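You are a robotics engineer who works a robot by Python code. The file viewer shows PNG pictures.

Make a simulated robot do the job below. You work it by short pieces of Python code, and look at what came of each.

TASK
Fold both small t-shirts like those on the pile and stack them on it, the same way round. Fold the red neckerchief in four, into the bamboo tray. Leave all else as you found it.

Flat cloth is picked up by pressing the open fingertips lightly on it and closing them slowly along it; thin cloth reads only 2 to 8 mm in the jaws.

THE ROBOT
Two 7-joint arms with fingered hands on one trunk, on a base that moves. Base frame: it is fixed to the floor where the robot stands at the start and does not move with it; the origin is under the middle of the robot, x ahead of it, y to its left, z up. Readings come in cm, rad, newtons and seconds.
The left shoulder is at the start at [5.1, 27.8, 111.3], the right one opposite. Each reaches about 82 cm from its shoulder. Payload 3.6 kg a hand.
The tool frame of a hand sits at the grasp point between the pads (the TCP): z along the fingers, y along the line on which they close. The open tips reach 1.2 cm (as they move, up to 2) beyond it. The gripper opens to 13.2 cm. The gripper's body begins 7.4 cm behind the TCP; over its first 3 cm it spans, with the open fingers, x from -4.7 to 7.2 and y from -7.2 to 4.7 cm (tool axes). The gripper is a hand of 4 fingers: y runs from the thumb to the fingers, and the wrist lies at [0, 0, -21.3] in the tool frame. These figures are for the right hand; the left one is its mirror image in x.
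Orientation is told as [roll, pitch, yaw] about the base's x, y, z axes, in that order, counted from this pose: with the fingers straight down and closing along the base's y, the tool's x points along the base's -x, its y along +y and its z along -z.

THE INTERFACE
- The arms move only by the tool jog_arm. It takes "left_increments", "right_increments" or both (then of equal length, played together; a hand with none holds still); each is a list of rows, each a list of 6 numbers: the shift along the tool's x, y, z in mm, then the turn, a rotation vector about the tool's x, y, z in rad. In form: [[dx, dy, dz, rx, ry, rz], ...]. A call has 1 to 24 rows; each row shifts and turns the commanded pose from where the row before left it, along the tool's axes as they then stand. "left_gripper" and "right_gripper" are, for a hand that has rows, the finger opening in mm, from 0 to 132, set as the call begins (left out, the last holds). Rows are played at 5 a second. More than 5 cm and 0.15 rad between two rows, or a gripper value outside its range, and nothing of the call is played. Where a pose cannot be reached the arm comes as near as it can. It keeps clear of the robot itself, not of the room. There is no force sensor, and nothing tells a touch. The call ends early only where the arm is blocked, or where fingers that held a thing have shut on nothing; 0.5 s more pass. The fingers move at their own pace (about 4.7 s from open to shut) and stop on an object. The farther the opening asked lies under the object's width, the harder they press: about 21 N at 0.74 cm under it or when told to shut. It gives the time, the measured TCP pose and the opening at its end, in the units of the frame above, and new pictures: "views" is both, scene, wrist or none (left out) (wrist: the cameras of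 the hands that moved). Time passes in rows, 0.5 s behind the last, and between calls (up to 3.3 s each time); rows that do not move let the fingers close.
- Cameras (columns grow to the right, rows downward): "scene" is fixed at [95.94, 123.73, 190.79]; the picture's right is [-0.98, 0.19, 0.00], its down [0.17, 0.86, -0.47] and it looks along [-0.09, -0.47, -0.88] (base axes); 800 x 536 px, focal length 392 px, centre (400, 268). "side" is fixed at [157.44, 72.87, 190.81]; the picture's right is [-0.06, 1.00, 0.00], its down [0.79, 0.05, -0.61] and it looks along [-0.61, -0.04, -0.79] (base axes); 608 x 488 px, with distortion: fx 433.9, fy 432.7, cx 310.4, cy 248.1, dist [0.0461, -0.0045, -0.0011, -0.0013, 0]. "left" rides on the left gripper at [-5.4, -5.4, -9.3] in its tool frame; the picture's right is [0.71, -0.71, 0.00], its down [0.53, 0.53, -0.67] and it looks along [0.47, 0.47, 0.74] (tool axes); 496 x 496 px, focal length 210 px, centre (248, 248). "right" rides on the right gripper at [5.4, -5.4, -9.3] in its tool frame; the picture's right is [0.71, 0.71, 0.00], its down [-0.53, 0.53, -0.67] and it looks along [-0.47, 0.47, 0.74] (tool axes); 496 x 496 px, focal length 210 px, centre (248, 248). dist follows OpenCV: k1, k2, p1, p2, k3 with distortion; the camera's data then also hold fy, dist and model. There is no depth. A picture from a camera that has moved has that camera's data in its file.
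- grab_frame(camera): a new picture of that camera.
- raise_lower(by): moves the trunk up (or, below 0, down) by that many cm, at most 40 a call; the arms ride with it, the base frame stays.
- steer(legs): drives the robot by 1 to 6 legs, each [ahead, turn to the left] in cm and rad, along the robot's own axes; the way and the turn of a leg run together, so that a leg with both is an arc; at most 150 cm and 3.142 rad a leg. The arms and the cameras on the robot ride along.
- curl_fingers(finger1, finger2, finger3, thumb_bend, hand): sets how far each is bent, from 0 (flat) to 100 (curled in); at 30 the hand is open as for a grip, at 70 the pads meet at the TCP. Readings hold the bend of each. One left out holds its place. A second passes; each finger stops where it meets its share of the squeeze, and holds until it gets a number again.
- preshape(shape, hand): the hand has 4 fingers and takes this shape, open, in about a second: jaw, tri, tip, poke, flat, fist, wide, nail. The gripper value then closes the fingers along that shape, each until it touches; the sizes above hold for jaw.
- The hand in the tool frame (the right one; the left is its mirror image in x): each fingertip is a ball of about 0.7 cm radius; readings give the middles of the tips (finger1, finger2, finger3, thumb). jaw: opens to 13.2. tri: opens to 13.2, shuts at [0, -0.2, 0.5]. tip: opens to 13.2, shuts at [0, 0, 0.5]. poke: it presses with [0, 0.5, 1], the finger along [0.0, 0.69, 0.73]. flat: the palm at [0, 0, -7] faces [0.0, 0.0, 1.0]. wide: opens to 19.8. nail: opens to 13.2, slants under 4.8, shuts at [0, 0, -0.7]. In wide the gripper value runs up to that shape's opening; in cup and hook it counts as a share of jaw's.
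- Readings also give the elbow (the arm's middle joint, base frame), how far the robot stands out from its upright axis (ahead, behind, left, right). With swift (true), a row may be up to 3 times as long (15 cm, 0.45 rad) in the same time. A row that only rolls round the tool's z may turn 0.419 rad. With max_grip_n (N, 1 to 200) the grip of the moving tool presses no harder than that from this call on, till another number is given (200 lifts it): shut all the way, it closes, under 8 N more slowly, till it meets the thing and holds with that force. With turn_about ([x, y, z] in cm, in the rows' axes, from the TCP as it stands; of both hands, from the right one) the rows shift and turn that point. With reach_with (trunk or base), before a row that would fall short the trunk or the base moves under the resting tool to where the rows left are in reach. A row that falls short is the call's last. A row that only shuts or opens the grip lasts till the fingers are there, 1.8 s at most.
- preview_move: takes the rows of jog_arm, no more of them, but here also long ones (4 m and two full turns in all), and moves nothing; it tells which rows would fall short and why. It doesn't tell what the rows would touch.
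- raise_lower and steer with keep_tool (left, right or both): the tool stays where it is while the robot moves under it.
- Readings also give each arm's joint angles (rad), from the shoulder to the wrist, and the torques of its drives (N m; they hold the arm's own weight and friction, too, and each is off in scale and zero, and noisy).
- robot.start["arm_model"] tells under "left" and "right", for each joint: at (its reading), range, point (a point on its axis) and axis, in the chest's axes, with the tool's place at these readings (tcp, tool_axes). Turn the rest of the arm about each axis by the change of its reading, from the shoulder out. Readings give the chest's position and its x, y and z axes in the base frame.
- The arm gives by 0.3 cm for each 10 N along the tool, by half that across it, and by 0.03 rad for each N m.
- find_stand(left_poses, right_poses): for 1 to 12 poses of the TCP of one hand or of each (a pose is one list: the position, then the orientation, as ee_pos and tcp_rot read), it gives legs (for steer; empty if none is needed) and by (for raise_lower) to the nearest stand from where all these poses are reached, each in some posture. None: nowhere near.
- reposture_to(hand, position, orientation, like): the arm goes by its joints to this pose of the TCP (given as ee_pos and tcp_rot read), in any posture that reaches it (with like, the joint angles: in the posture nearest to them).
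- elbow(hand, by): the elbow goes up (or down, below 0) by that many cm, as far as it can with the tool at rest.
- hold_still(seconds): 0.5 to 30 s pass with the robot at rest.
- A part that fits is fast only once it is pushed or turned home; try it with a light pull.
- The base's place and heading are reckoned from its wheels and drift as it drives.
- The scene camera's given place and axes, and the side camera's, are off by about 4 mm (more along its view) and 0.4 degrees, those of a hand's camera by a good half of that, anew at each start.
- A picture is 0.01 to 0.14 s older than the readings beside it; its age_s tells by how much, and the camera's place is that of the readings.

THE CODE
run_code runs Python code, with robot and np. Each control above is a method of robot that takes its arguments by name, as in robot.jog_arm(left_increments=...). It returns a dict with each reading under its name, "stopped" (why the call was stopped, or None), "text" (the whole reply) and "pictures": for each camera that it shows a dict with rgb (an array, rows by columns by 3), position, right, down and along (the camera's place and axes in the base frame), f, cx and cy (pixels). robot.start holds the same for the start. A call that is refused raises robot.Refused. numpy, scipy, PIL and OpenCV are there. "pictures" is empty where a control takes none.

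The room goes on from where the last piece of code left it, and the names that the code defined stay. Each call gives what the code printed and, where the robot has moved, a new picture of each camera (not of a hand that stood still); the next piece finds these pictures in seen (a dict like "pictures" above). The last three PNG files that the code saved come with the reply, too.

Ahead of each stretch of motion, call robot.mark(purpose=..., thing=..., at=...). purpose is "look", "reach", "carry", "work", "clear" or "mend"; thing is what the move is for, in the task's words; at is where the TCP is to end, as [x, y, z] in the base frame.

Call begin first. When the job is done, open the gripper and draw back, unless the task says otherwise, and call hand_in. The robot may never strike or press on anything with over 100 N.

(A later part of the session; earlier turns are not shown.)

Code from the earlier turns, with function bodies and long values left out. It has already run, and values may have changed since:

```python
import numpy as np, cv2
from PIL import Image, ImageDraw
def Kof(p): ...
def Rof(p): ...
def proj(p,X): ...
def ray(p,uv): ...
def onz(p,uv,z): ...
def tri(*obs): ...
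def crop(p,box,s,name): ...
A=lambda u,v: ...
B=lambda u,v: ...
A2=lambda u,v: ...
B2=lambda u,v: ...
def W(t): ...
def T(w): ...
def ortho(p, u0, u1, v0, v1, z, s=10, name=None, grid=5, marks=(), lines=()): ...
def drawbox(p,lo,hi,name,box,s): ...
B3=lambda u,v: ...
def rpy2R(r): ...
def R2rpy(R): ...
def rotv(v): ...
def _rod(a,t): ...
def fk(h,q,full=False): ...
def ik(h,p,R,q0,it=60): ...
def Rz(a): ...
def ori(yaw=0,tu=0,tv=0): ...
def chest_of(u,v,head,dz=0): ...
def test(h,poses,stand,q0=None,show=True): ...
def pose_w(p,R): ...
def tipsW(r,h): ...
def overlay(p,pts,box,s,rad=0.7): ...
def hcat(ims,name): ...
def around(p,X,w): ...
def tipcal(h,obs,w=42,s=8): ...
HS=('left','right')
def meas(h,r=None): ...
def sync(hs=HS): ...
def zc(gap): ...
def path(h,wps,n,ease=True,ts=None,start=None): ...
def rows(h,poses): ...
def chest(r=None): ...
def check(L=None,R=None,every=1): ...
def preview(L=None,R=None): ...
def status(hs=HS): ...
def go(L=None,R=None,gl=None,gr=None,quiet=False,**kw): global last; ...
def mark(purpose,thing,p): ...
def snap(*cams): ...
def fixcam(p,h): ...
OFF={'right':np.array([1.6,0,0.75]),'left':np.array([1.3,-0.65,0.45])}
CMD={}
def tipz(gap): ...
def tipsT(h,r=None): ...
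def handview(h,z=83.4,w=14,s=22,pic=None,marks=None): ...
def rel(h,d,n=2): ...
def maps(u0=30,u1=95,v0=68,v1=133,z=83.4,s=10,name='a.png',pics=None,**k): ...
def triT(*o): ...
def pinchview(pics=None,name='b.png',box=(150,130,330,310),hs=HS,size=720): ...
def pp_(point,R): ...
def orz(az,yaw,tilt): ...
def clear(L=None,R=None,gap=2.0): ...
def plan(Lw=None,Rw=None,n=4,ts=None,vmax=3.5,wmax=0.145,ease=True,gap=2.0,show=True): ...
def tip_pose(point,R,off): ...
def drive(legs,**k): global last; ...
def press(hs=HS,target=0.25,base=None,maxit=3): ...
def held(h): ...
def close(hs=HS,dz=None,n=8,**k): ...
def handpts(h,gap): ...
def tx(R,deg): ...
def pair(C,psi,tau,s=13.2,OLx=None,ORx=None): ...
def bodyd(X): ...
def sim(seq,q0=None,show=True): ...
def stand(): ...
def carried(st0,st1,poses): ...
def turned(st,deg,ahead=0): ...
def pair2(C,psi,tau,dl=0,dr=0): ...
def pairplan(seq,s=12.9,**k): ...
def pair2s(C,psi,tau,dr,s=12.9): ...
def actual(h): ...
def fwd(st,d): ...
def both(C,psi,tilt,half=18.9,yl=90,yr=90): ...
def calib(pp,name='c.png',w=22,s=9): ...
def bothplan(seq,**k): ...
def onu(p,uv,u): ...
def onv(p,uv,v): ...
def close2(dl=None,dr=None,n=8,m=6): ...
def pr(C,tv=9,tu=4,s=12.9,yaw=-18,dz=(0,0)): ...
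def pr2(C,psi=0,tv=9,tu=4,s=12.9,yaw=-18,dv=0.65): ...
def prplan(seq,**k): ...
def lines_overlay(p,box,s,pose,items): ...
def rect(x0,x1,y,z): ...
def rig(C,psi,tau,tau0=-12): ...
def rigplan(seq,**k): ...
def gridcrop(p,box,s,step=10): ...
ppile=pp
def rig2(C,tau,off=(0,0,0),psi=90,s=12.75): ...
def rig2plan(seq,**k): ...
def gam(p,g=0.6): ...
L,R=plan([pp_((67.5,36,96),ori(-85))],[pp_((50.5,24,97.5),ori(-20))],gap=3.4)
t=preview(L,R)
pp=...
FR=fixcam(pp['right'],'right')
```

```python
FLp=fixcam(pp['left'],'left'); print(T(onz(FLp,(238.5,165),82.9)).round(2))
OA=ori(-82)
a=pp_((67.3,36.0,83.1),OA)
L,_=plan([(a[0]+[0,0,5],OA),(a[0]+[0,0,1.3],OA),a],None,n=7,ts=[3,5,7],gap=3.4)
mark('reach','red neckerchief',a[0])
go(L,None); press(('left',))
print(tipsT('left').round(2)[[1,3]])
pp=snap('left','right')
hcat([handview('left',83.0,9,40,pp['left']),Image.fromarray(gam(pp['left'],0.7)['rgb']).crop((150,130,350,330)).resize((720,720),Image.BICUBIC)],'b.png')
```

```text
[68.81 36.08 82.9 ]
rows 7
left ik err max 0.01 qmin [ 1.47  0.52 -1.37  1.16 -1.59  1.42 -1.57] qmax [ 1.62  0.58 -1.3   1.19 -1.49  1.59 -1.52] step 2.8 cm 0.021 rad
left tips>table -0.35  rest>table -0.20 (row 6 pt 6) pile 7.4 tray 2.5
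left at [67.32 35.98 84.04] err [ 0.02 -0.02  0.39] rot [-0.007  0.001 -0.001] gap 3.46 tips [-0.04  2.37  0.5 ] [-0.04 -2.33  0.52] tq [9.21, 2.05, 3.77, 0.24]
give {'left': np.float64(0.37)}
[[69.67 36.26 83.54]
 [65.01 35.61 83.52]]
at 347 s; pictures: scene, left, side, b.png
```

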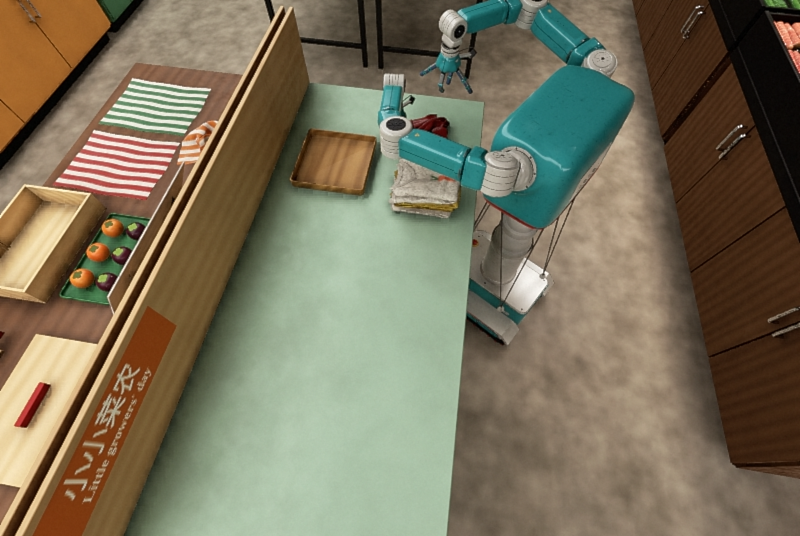

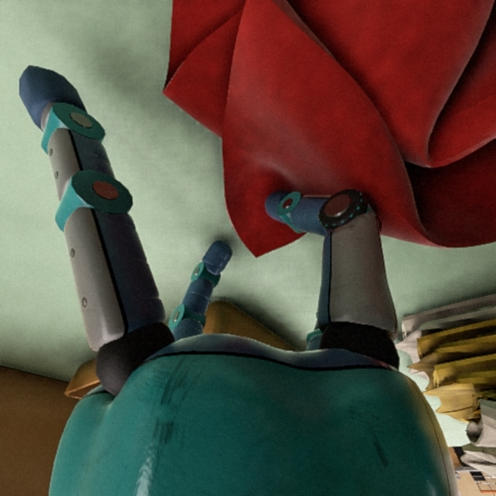

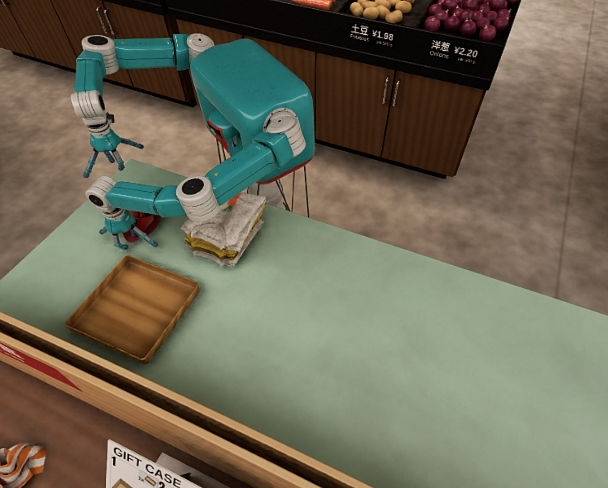

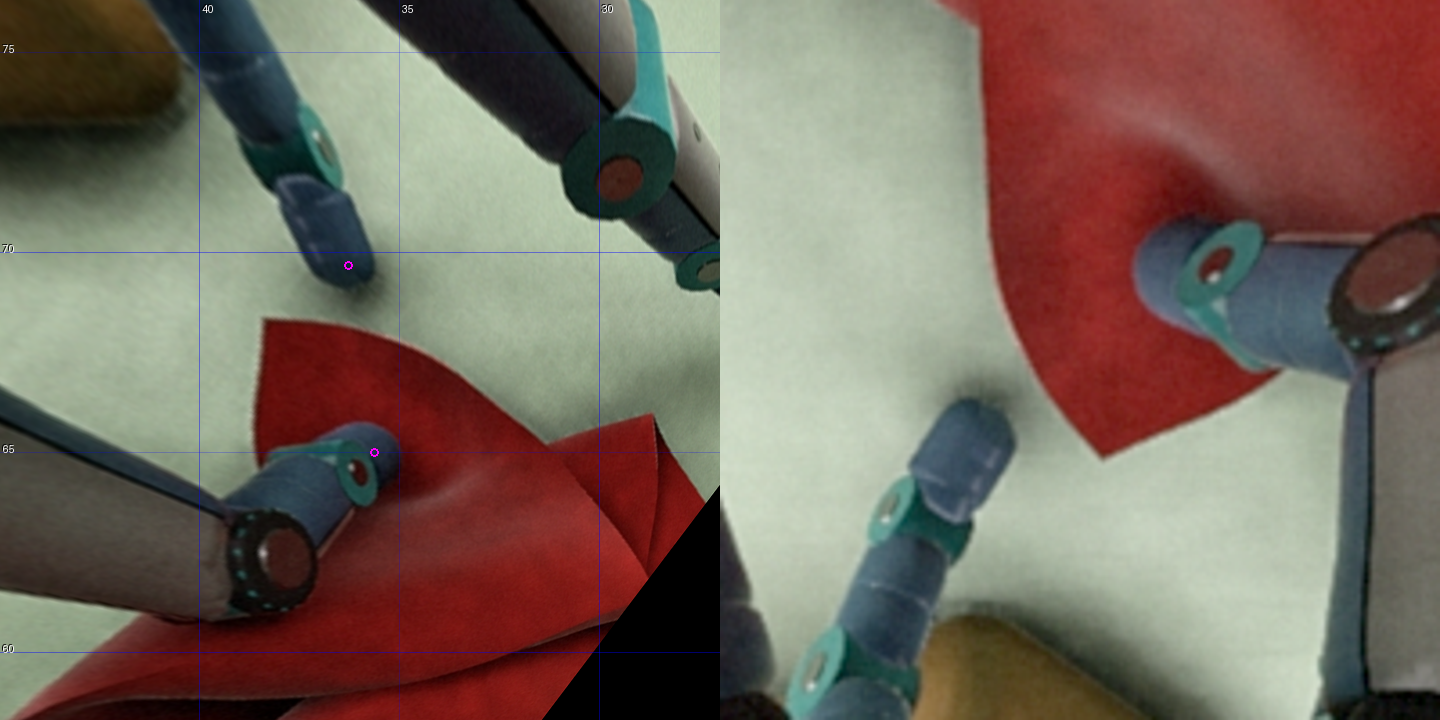

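```python
close2((0,0,0),None)
pp=snap('left','right','side')
hcat([handview('left',83.0,9,40,pp['left']),Image.fromarray(gam(pp['left'],0.7)['rgb']).crop((150,130,350,330)).resize((720,720),Image.BICUBIC)],'b.png')
```

```text
left at [67.33 35.94 84.1 ] err [ 0.03 -0.06  0.45] rot [-0.009 -0.003 -0.003] gap 0.0 tips [0.05 0.66 0.64] [-0.03 -0.19  0.47] tq [8.74, 2.24, 3.52, 0.51]
tips apart {'left': (np.float64(0.85), np.float64(0.17))}
at 351 s; pictures: scene, left, side, b.png
```

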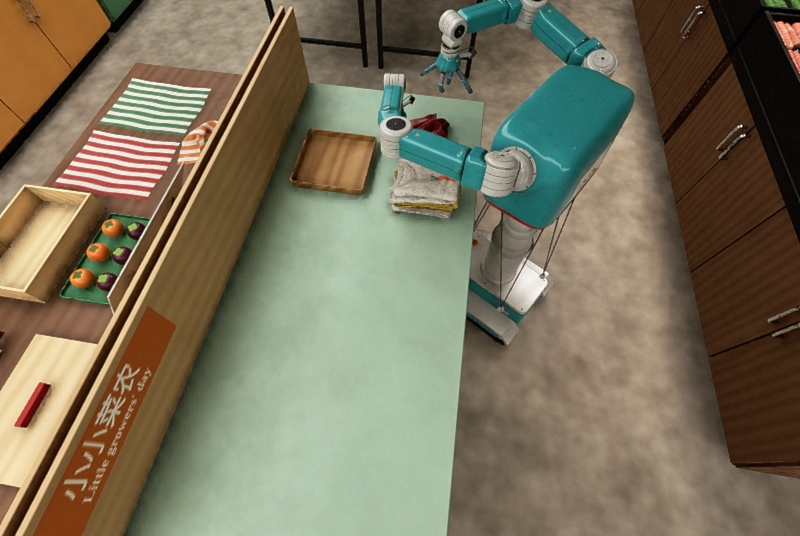

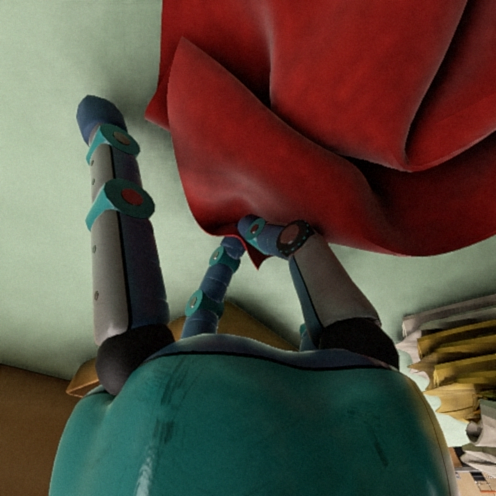

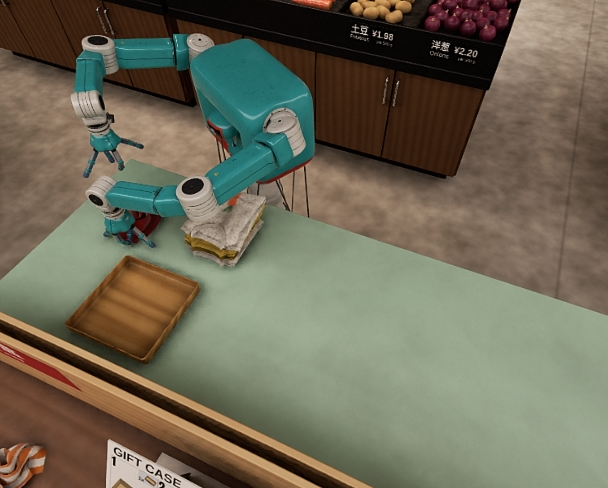

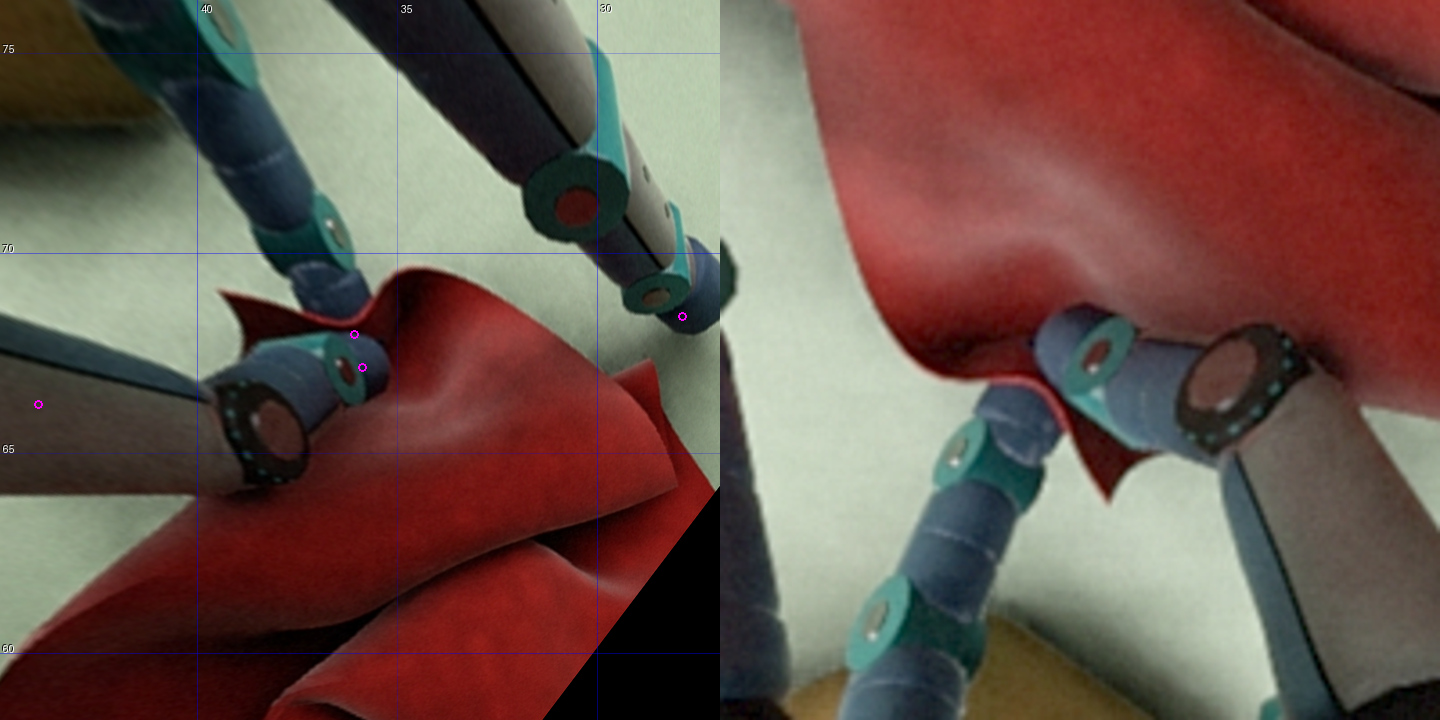

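```python
L,_=plan([pp_((67.8,36,90),Rz(0)@ori(-80,2)),pp_((69.5,36,104),ori(-60,10))],None,gap=0,vmax=2.5)
mark('work','red neckerchief',L[-1][0])
go(L,None)
pp=snap('left','right','side','scene'); pk2=pp
hcat([gridcrop(gam(pp['right'],0.55),(180,110,420,350),3.6,20),gridcrop(gam(pp['side'],0.7),(80,150,200,270),7)],'a.png')
```

```text
rows 11
left ik err max 0.02 qmin [ 1.49  0.53 -1.36  1.16 -1.59  1.44 -1.52] qmax [ 1.8   0.61 -1.29  1.22 -1.52  1.69 -1.15] step 2.4 cm 0.061 rad
left tips>table 0.98  rest>table 1.13 (row 0 pt 6) pile 7.4 tray 2.7
left at [ 69.43  36.03 104.56] err [0.02 0.03 0.02] rot [ 0.     0.003 -0.001] gap 0.0 tips [0.05 0.66 0.64] [-0.03 -0.19  0.47] tq [11.2, 2.79, 5.6, -0.2]
at 354 s; pictures: scene, left, side, a.png
```

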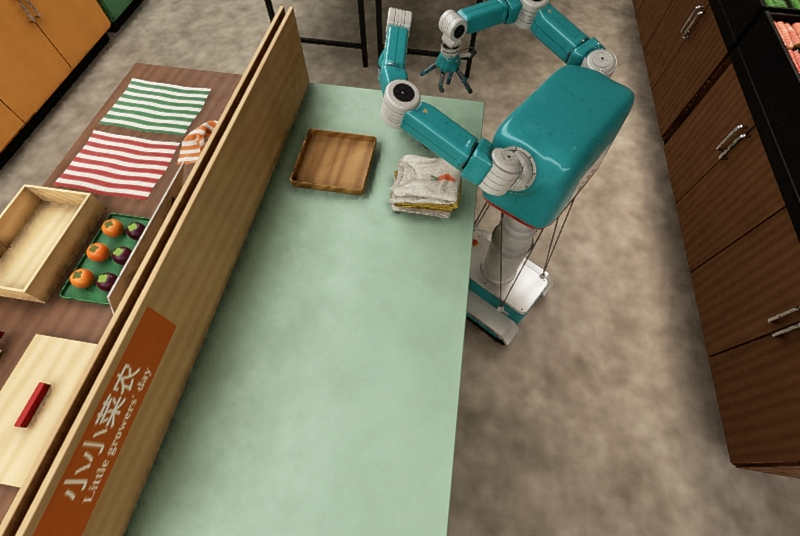

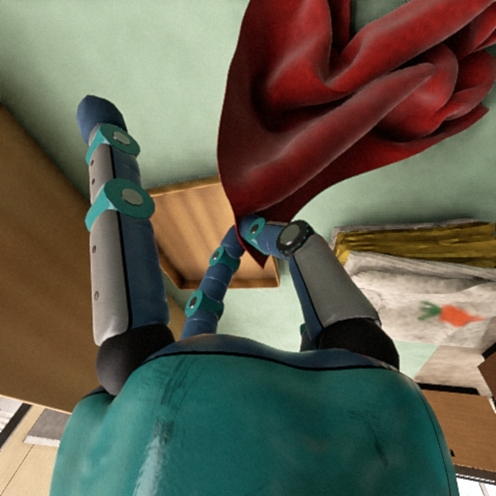

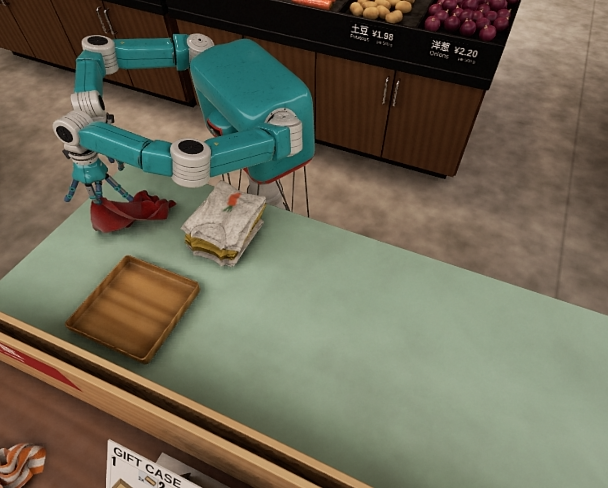

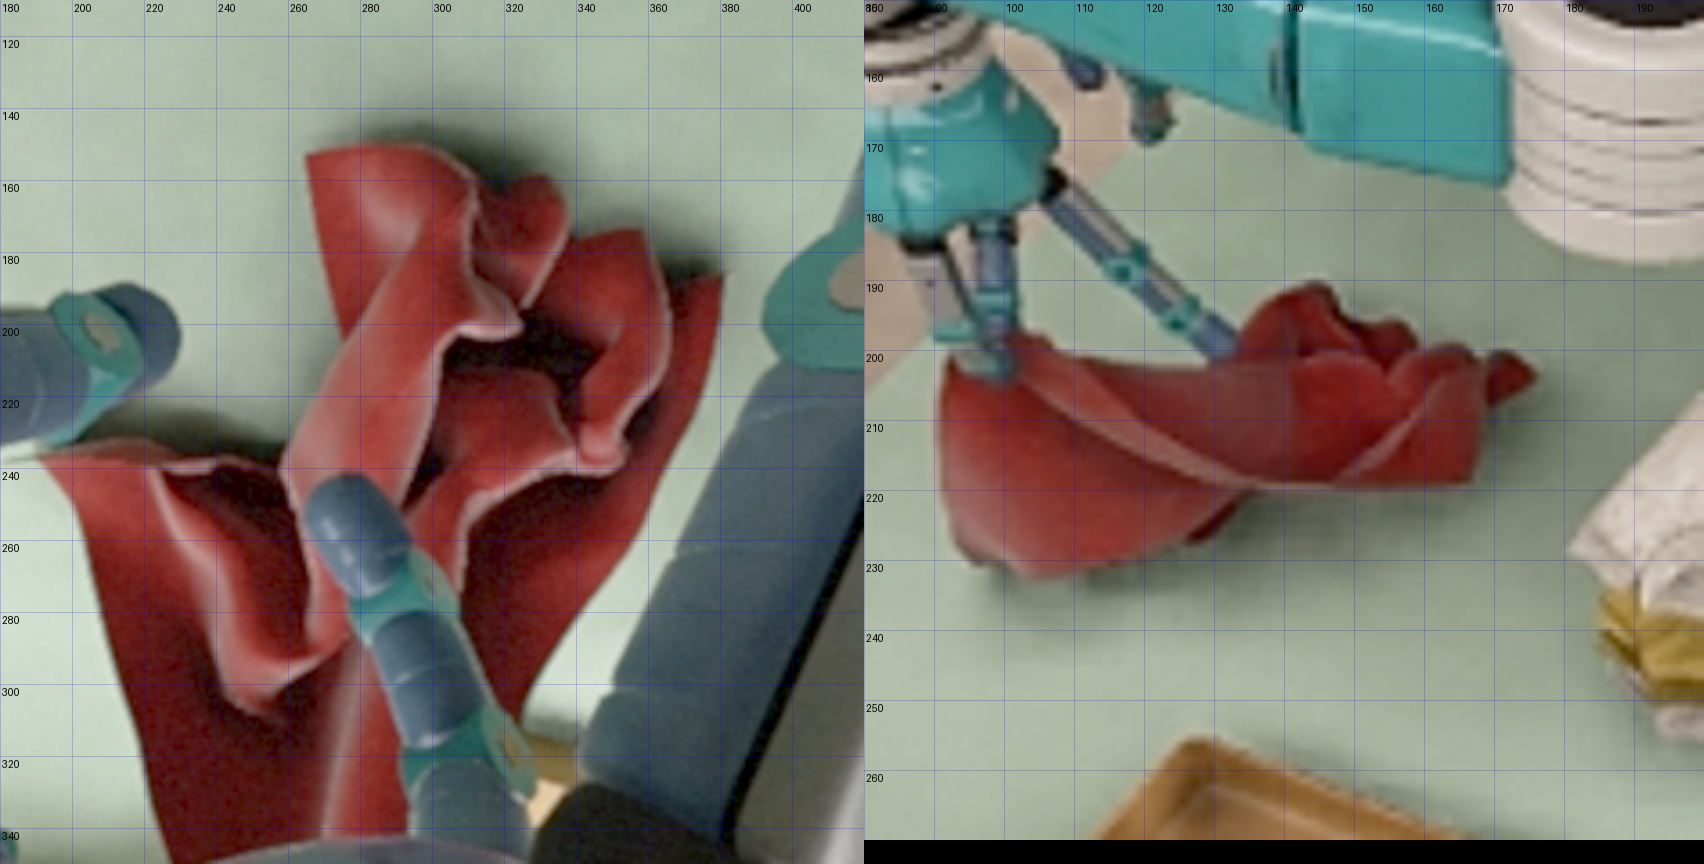

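```python
FR=fixcam(pp['right'],'right'); FL=fixcam(pp['left'],'left')
print('B',T(onz(FR,(381,185),83)).round(2),T(onz(pp['side'],(176,204),83)).round(2),triT((FR,(381,185)),(FL,(487,113))))
print('C',T(onz(FR,(190,236),83)).round(2))
print('D',T(onz(FR,(265,153),83)).round(2))
hcat([ortho(gam(FR,0.55),42,76,12,48,83,23),ortho(gam(FL,0.55),42,76,12,48,83,23)],'a.png')
hcat([gridcrop(gam(pp['right'],0.5),(320,155,400,255),9),gridcrop(gam(pp['left'],0.5),(390,30,496,160),7)],'b.png')
gridcrop(gam(pp['right'],0.5),(160,200,280,320),8).save('c.png')
```

```text
B [46.99 40.43 83.  ] [47.47 40.3  83.  ] (array([47.  , 39.63, 83.63]), [0.26, 0.26])
C [64.9  21.24 83.  ]
D [49.76 25.73 83.  ]
at 354 s; pictures: a.png, b.png, c.png
```

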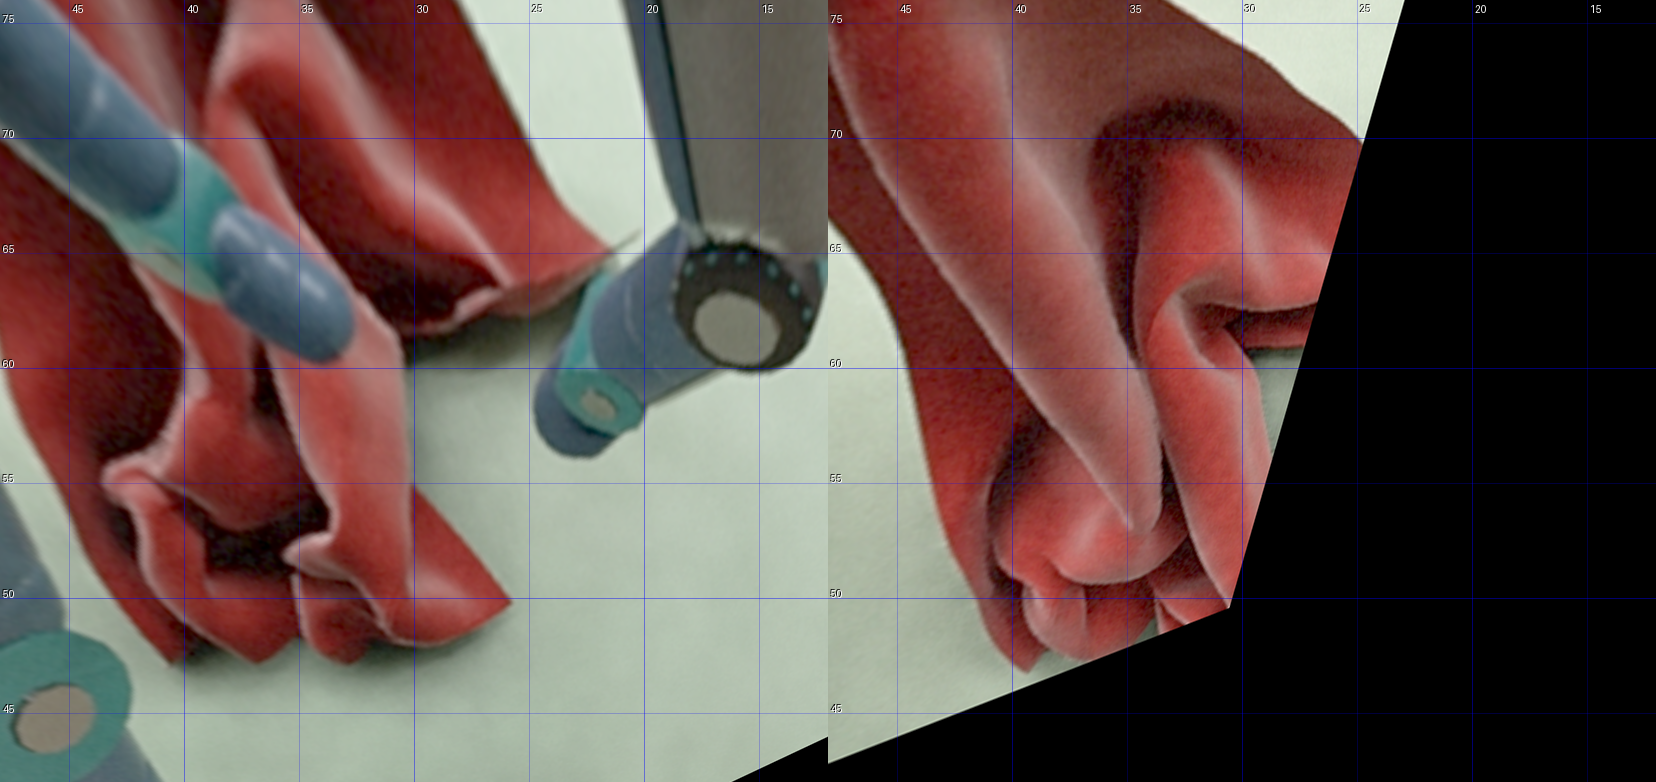

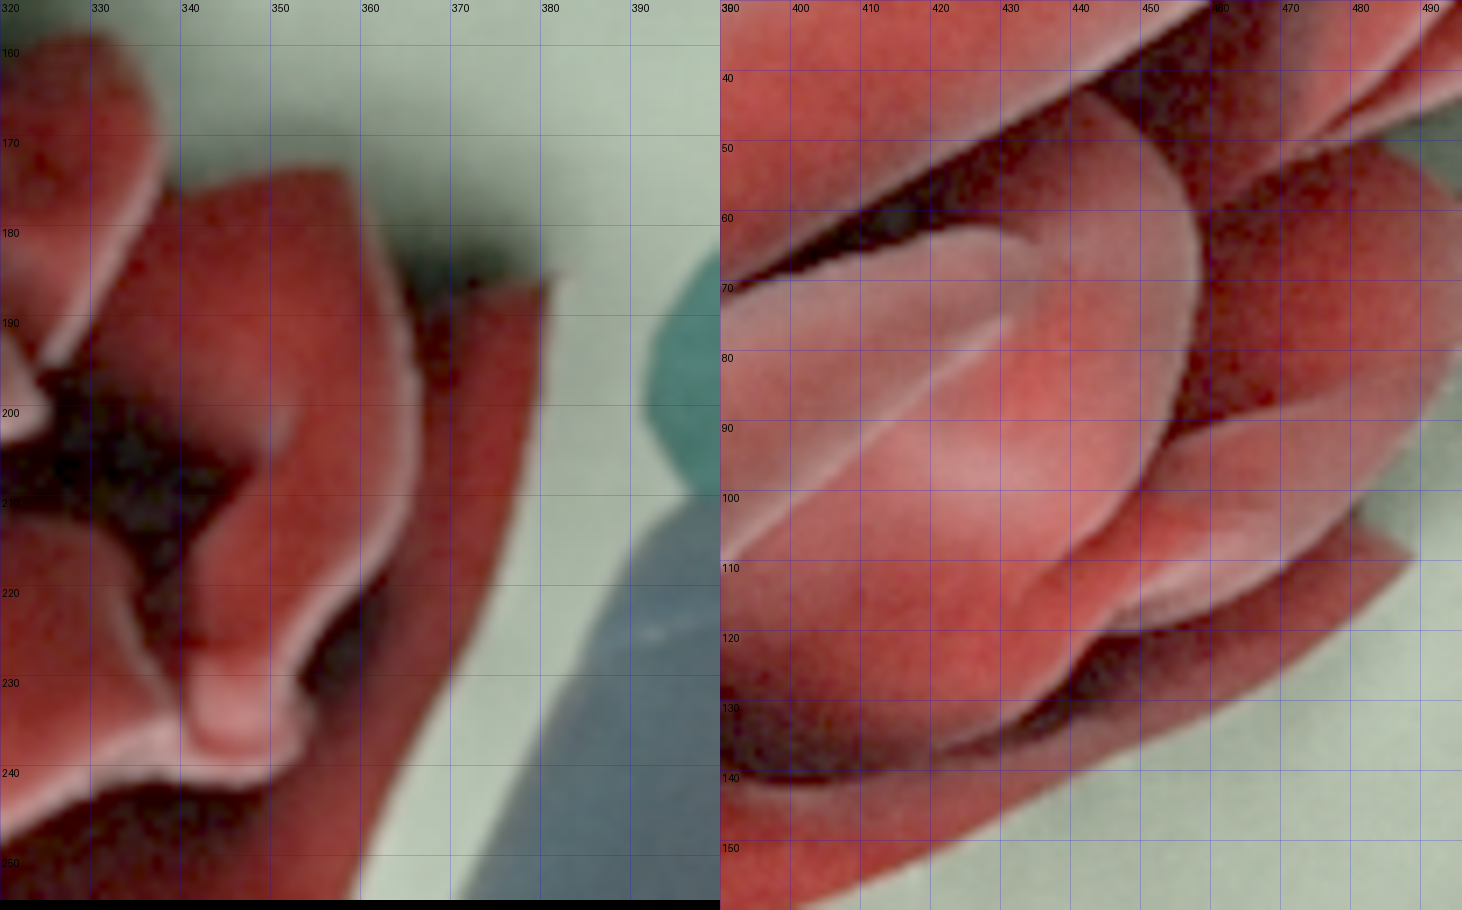

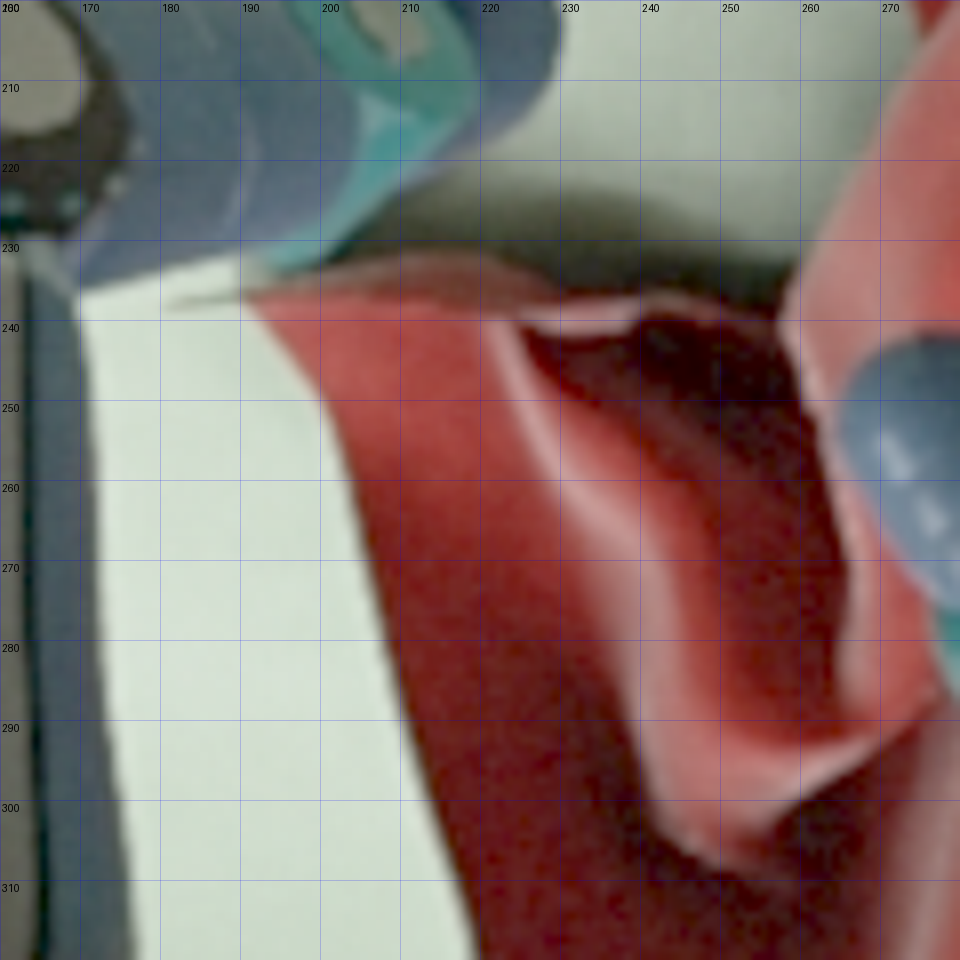

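```python
OB=ori(-78)
_,R=plan(None,[pp_((47,33,96),ori(-50)),pp_((47.5,40,91),OB)],gap=3.4)
clear([CMD['left']]*len(R),R,3.4)
t=preview(None,R)
if 'every row is in reach' in t['text']:
    mark('reach','red neckerchief',(48.3,40,84))
    go(None,R)
    pp=snap('left','right','side','scene'); pk3=pp
    hcat([ortho(gam(fixcam(pp['right'],'right'),0.55),42,60,30,48,83,40,marks=tipsT('right')),gridcrop(gam(pp['right'],0.55),(140,60,360,280),3.6,20)],'a.png')
```

```text
rows 9
right ik err max 0.00 qmin [ 1.7   0.34 -1.41  1.59  1.69 -1.59 -0.4 ] qmax [ 1.76  0.65 -1.29  1.73  1.76 -1.43  0.9 ] step 2.4 cm 0.140 rad
right tips>table 7.30  rest>table 7.45 (row 8 pt 6) pile 3.4 tray 20.6
left tips>table 20.20  rest>table 20.03 (row 0 pt 6) pile 12.4 tray 16.6
right tips>table 7.30  rest>table 7.45 (row 8 pt 6) pile 3.4 tray 20.6
hands apart 9.2 (np.int64(1), np.int64(13), np.int64(13))
every row is in reach
right fingertips at the last pose, as now bent (base frame): [[58.9, 31.2, 91.8], [59.9, 21.4, 90.3], [56.1, 12.2, 91.8], [55.2, 22.1, 90.3]]
right at [47.58 40.07 91.5 ] err [ 0.08  0.07 -0.05] rot [-0.003  0.001 -0.002] gap 3.38 tips [0.   2.47 0.48] [ 0.06 -2.29  0.49] tq [12.95, 4.18, 5.4, -1.1]
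at 356 s; pictures: scene, right, side, a.png
```

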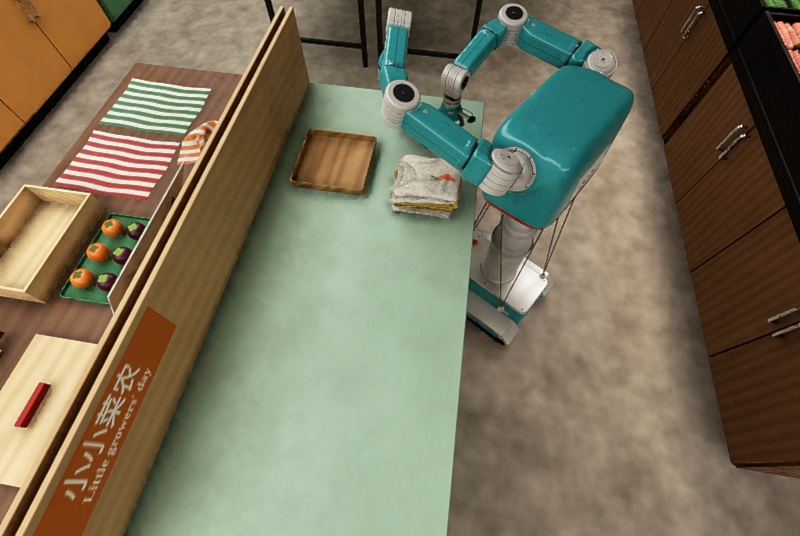

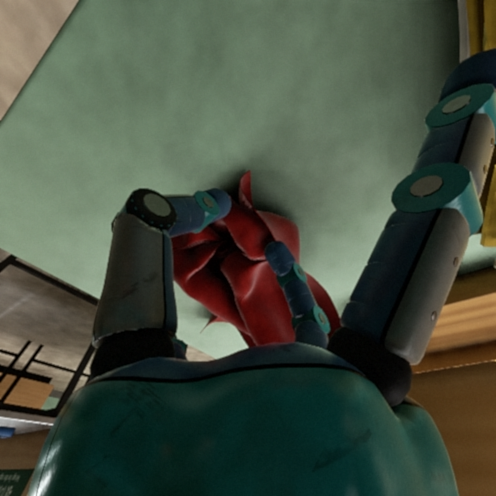

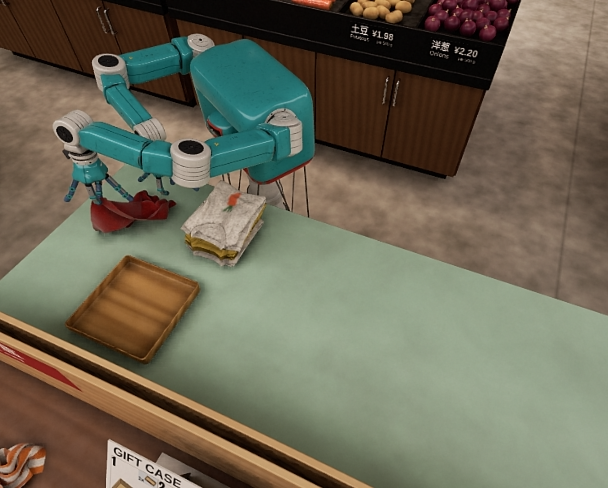

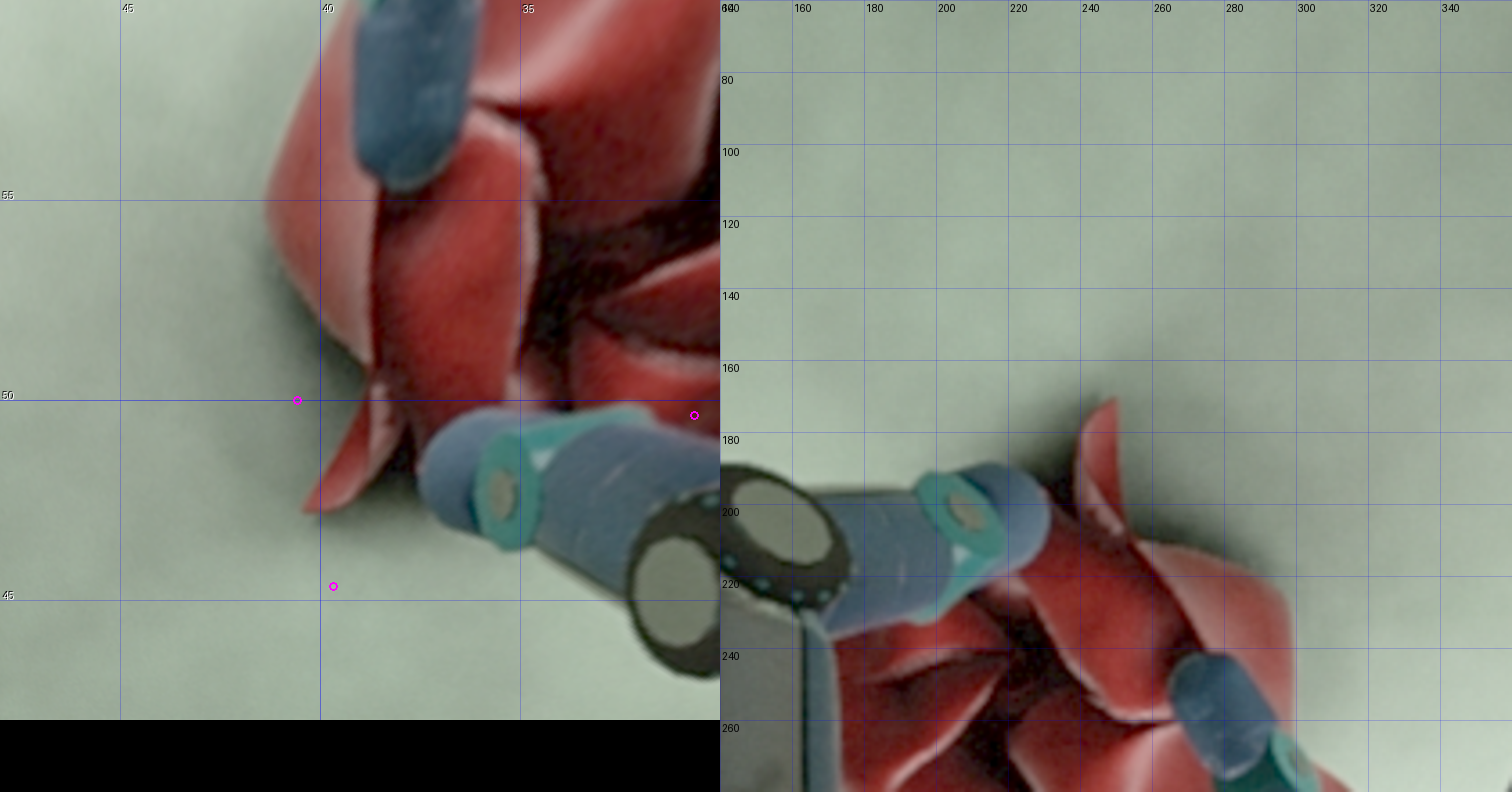

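```python
def curve3(p1,pts1,p2,pts2):
    P2=np.array(pts2,float); s=np.linspace(0,len(P2)-1,200); Q=np.stack([np.interp(s,np.arange(len(P2)),P2[:,k]) for k in (0,1)],1)
    for a in pts1:
        res=[tri((p1,a),(p2,tuple(b))) for b in Q]; e=[r[1][0] for r in res]; i=int(np.argmin(e)); print(a,T(res[i][0]).round(1),res[i][1][0],Q[i].round(0))
F2r=fixcam(pk2['right'],'right'); F3r=fixcam(pk3['right'],'right'); F2l=fixcam(pk2['left'],'left')
e2=[(381,186),(380,196),(378.5,207),(375,219),(370,231),(365,242),(359,255)]
e3=[(249,170),(242,176),(239,184),(240,194),(246,203),(254,211),(262,223),(274,243),(290,270)]
curve3(F2r,e2,F3r,e3)
print('other'); curve3(F2r,e2,F3r,[(249,170),(250,185),(251,200),(254,210),(262,223),(274,243),(290,270)])
print('left'); curve3(F2l,[(489,109),(480,118),(470,125),(460,130),(450,135),(440,140),(420,151)],F3r,[(249,170),(250,185),(251,200),(254,210),(262,223),(274,243),(290,270)])
gridcrop(gam(pp['right'],0.45),(215,160,305,250),11,10).save('a.png')
hcat([gridcrop(gam(pk2['side'],0.6),(140,185,185,230),16,5),gridcrop(gam(pp['left'],0.5),(420,70,496,160),8)],'b.png')
```

```text
(381, 186) [47.  40.3 83.3] 0.0 [247. 171.]
(380, 196) [47.7 39.3 85.6] 0.0 [241. 196.]
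(378.5, 207) [48.6 39.6 86.4] 0.01 [250. 207.]
(375, 219) [49.7 39.8 87.1] 0.01 [261. 221.]
(370, 231) [51.  39.9 87.9] 0.0 [271. 237.]
(365, 242) [52.2 40.  88.5] 0.02 [279. 252.]
(359, 255) [53.6 40.1 89.3] 0.02 [289. 269.]
other
(381, 186) [47.1 40.4 83.1] 0.01 [249. 170.]
(380, 196) [47.8 40.1 84.7] 0.0 [250. 187.]
(378.5, 207) [48.6 39.8 86.2] 0.0 [253. 206.]
(375, 219) [49.7 39.8 87.1] 0.0 [261. 222.]
(370, 231) [51.  39.9 87.9] 0.01 [270. 237.]
(365, 242) [52.2 40.  88.5] 0.01 [279. 252.]
(359, 255) [53.6 40.1 89.3] 0.0 [290. 269.]
left
(489, 109) [46.9 39.8 82.8] 0.59 [249. 170.]
(480, 118) [47.2 40.2 82.7] 0.14 [249. 170.]
(470, 125) [49.5 39.5 85.7] 0.0 [255. 212.]
(460, 130) [50.6 39.6 86.3] 0.0 [263. 224.]
(450, 135) [51.6 39.6 86.9] 0.01 [270. 236.]
(440, 140) [52.7 39.7 87.5] 0.0 [277. 249.]
(420, 151) [54.7 39.9 88.5] 0.11 [290. 270.]
at 356 s; pictures: a.png, b.png
```

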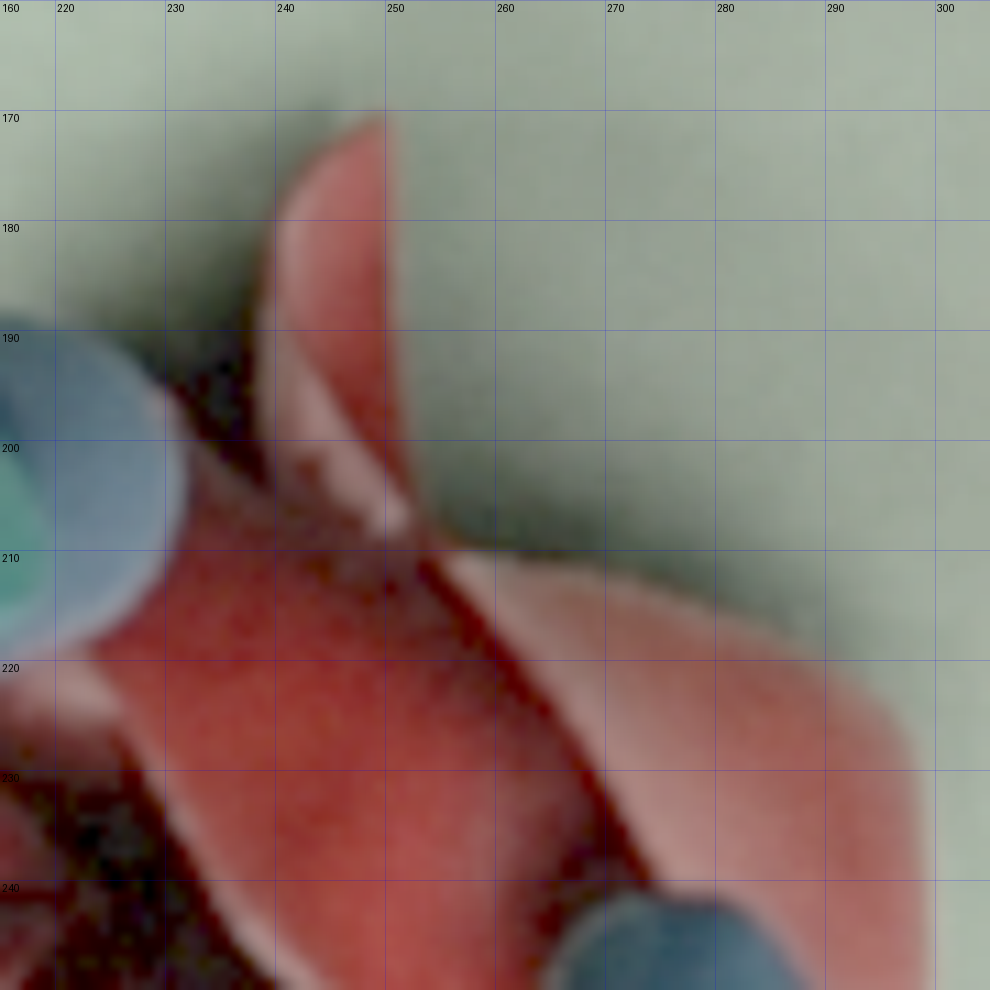

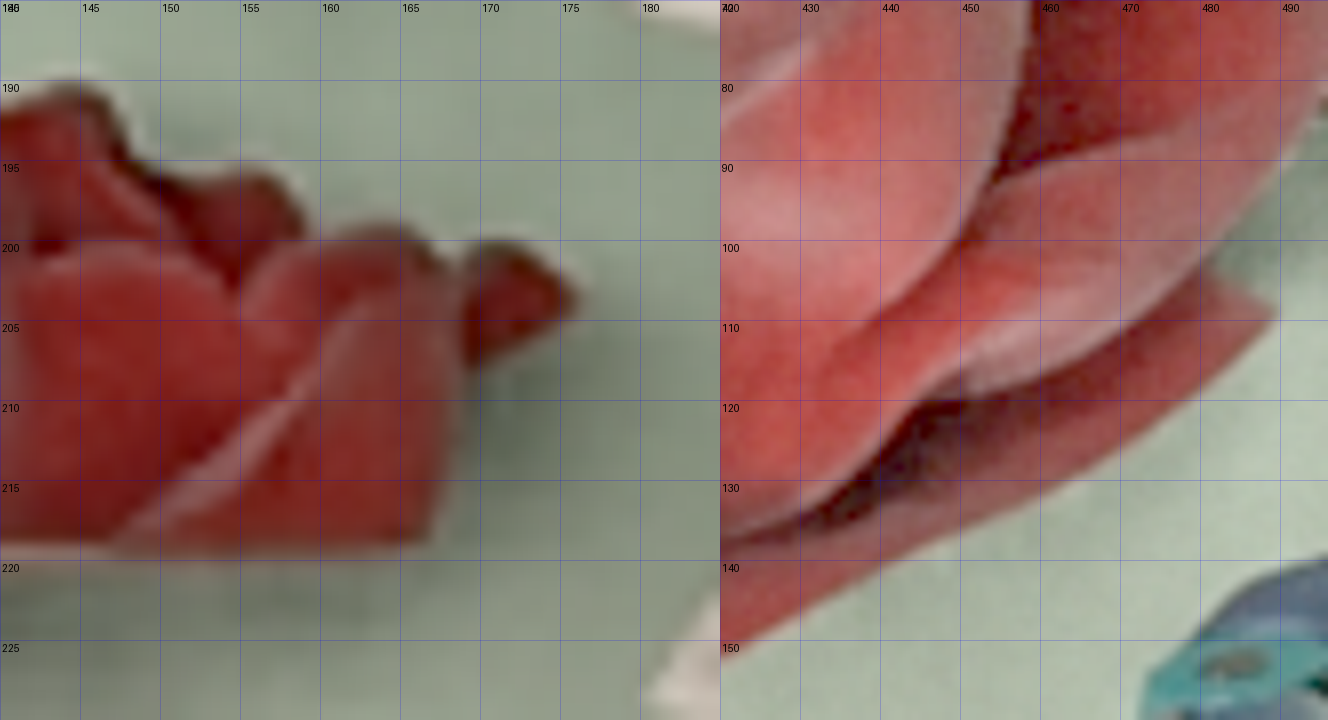

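```python
OB=Rz(-17)@ori(0,6)
_,R=plan(None,[pp_((47.8,40,90),Rz(-35)@ori(0,4)),pp_((48.3,39.7,87.6),OB)],gap=2.2)
lo=pp_((48.5,39.7,84.5),OB); clear([CMD['left']],[lo],2.2)
go(None,R,gr=22)
pp=snap('left','right','side'); pk4=pp
print(tipsT('right').round(2))
F4r=fixcam(pp['right'],'right')
ed=np.array([[47,40.3,83.3],[47.7,39.3,85.6],[48.6,39.6,86.4],[49.7,39.8,87.1],[51,39.9,87.9],[53.6,40.1,89.3]])
hcat([overlay(gam(F4r,0.55),W(ed),(170,130,370,330),4.2,rad=0.1),overlay(gam(fixcam(pp['left'],'left'),0.55),W(ed),(376,40,496,160),7,rad=0.1)],'a.png')
```

```text
rows 10
right ik err max 0.02 qmin [ 1.7   0.33 -1.45  1.67  1.52 -1.44 -0.09] qmax [ 1.75  0.34 -1.4   1.72  1.69 -1.37  0.84] step 0.8 cm 0.135 rad
right tips>table 3.90  rest>table 3.24 (row 9 pt 6) pile 3.6 tray 14.6
left tips>table 20.29  rest>table 20.03 (row 0 pt 6) pile 12.4 tray 16.6
right tips>table 0.80  rest>table 0.14 (row 0 pt 6) pile 8.8 tray 14.1
hands apart 12.5 (np.int64(0), np.int64(4), np.int64(13))
right at [48.25 39.75 88.11] err [ 0.01  0.03 -0.04] rot [ 0.001 -0.003  0.002] gap 2.2 tips [0.03 1.83 0.51] [ 0.02 -1.74  0.55] tq [12.88, 4.5, 5.82, -0.7]
[[39.08 42.47 87.92]
 [48.81 41.49 87.6 ]
 [57.29 37.03 89.98]
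 [47.78 38.07 87.56]]
at 358 s; pictures: scene, right, side, a.png
```

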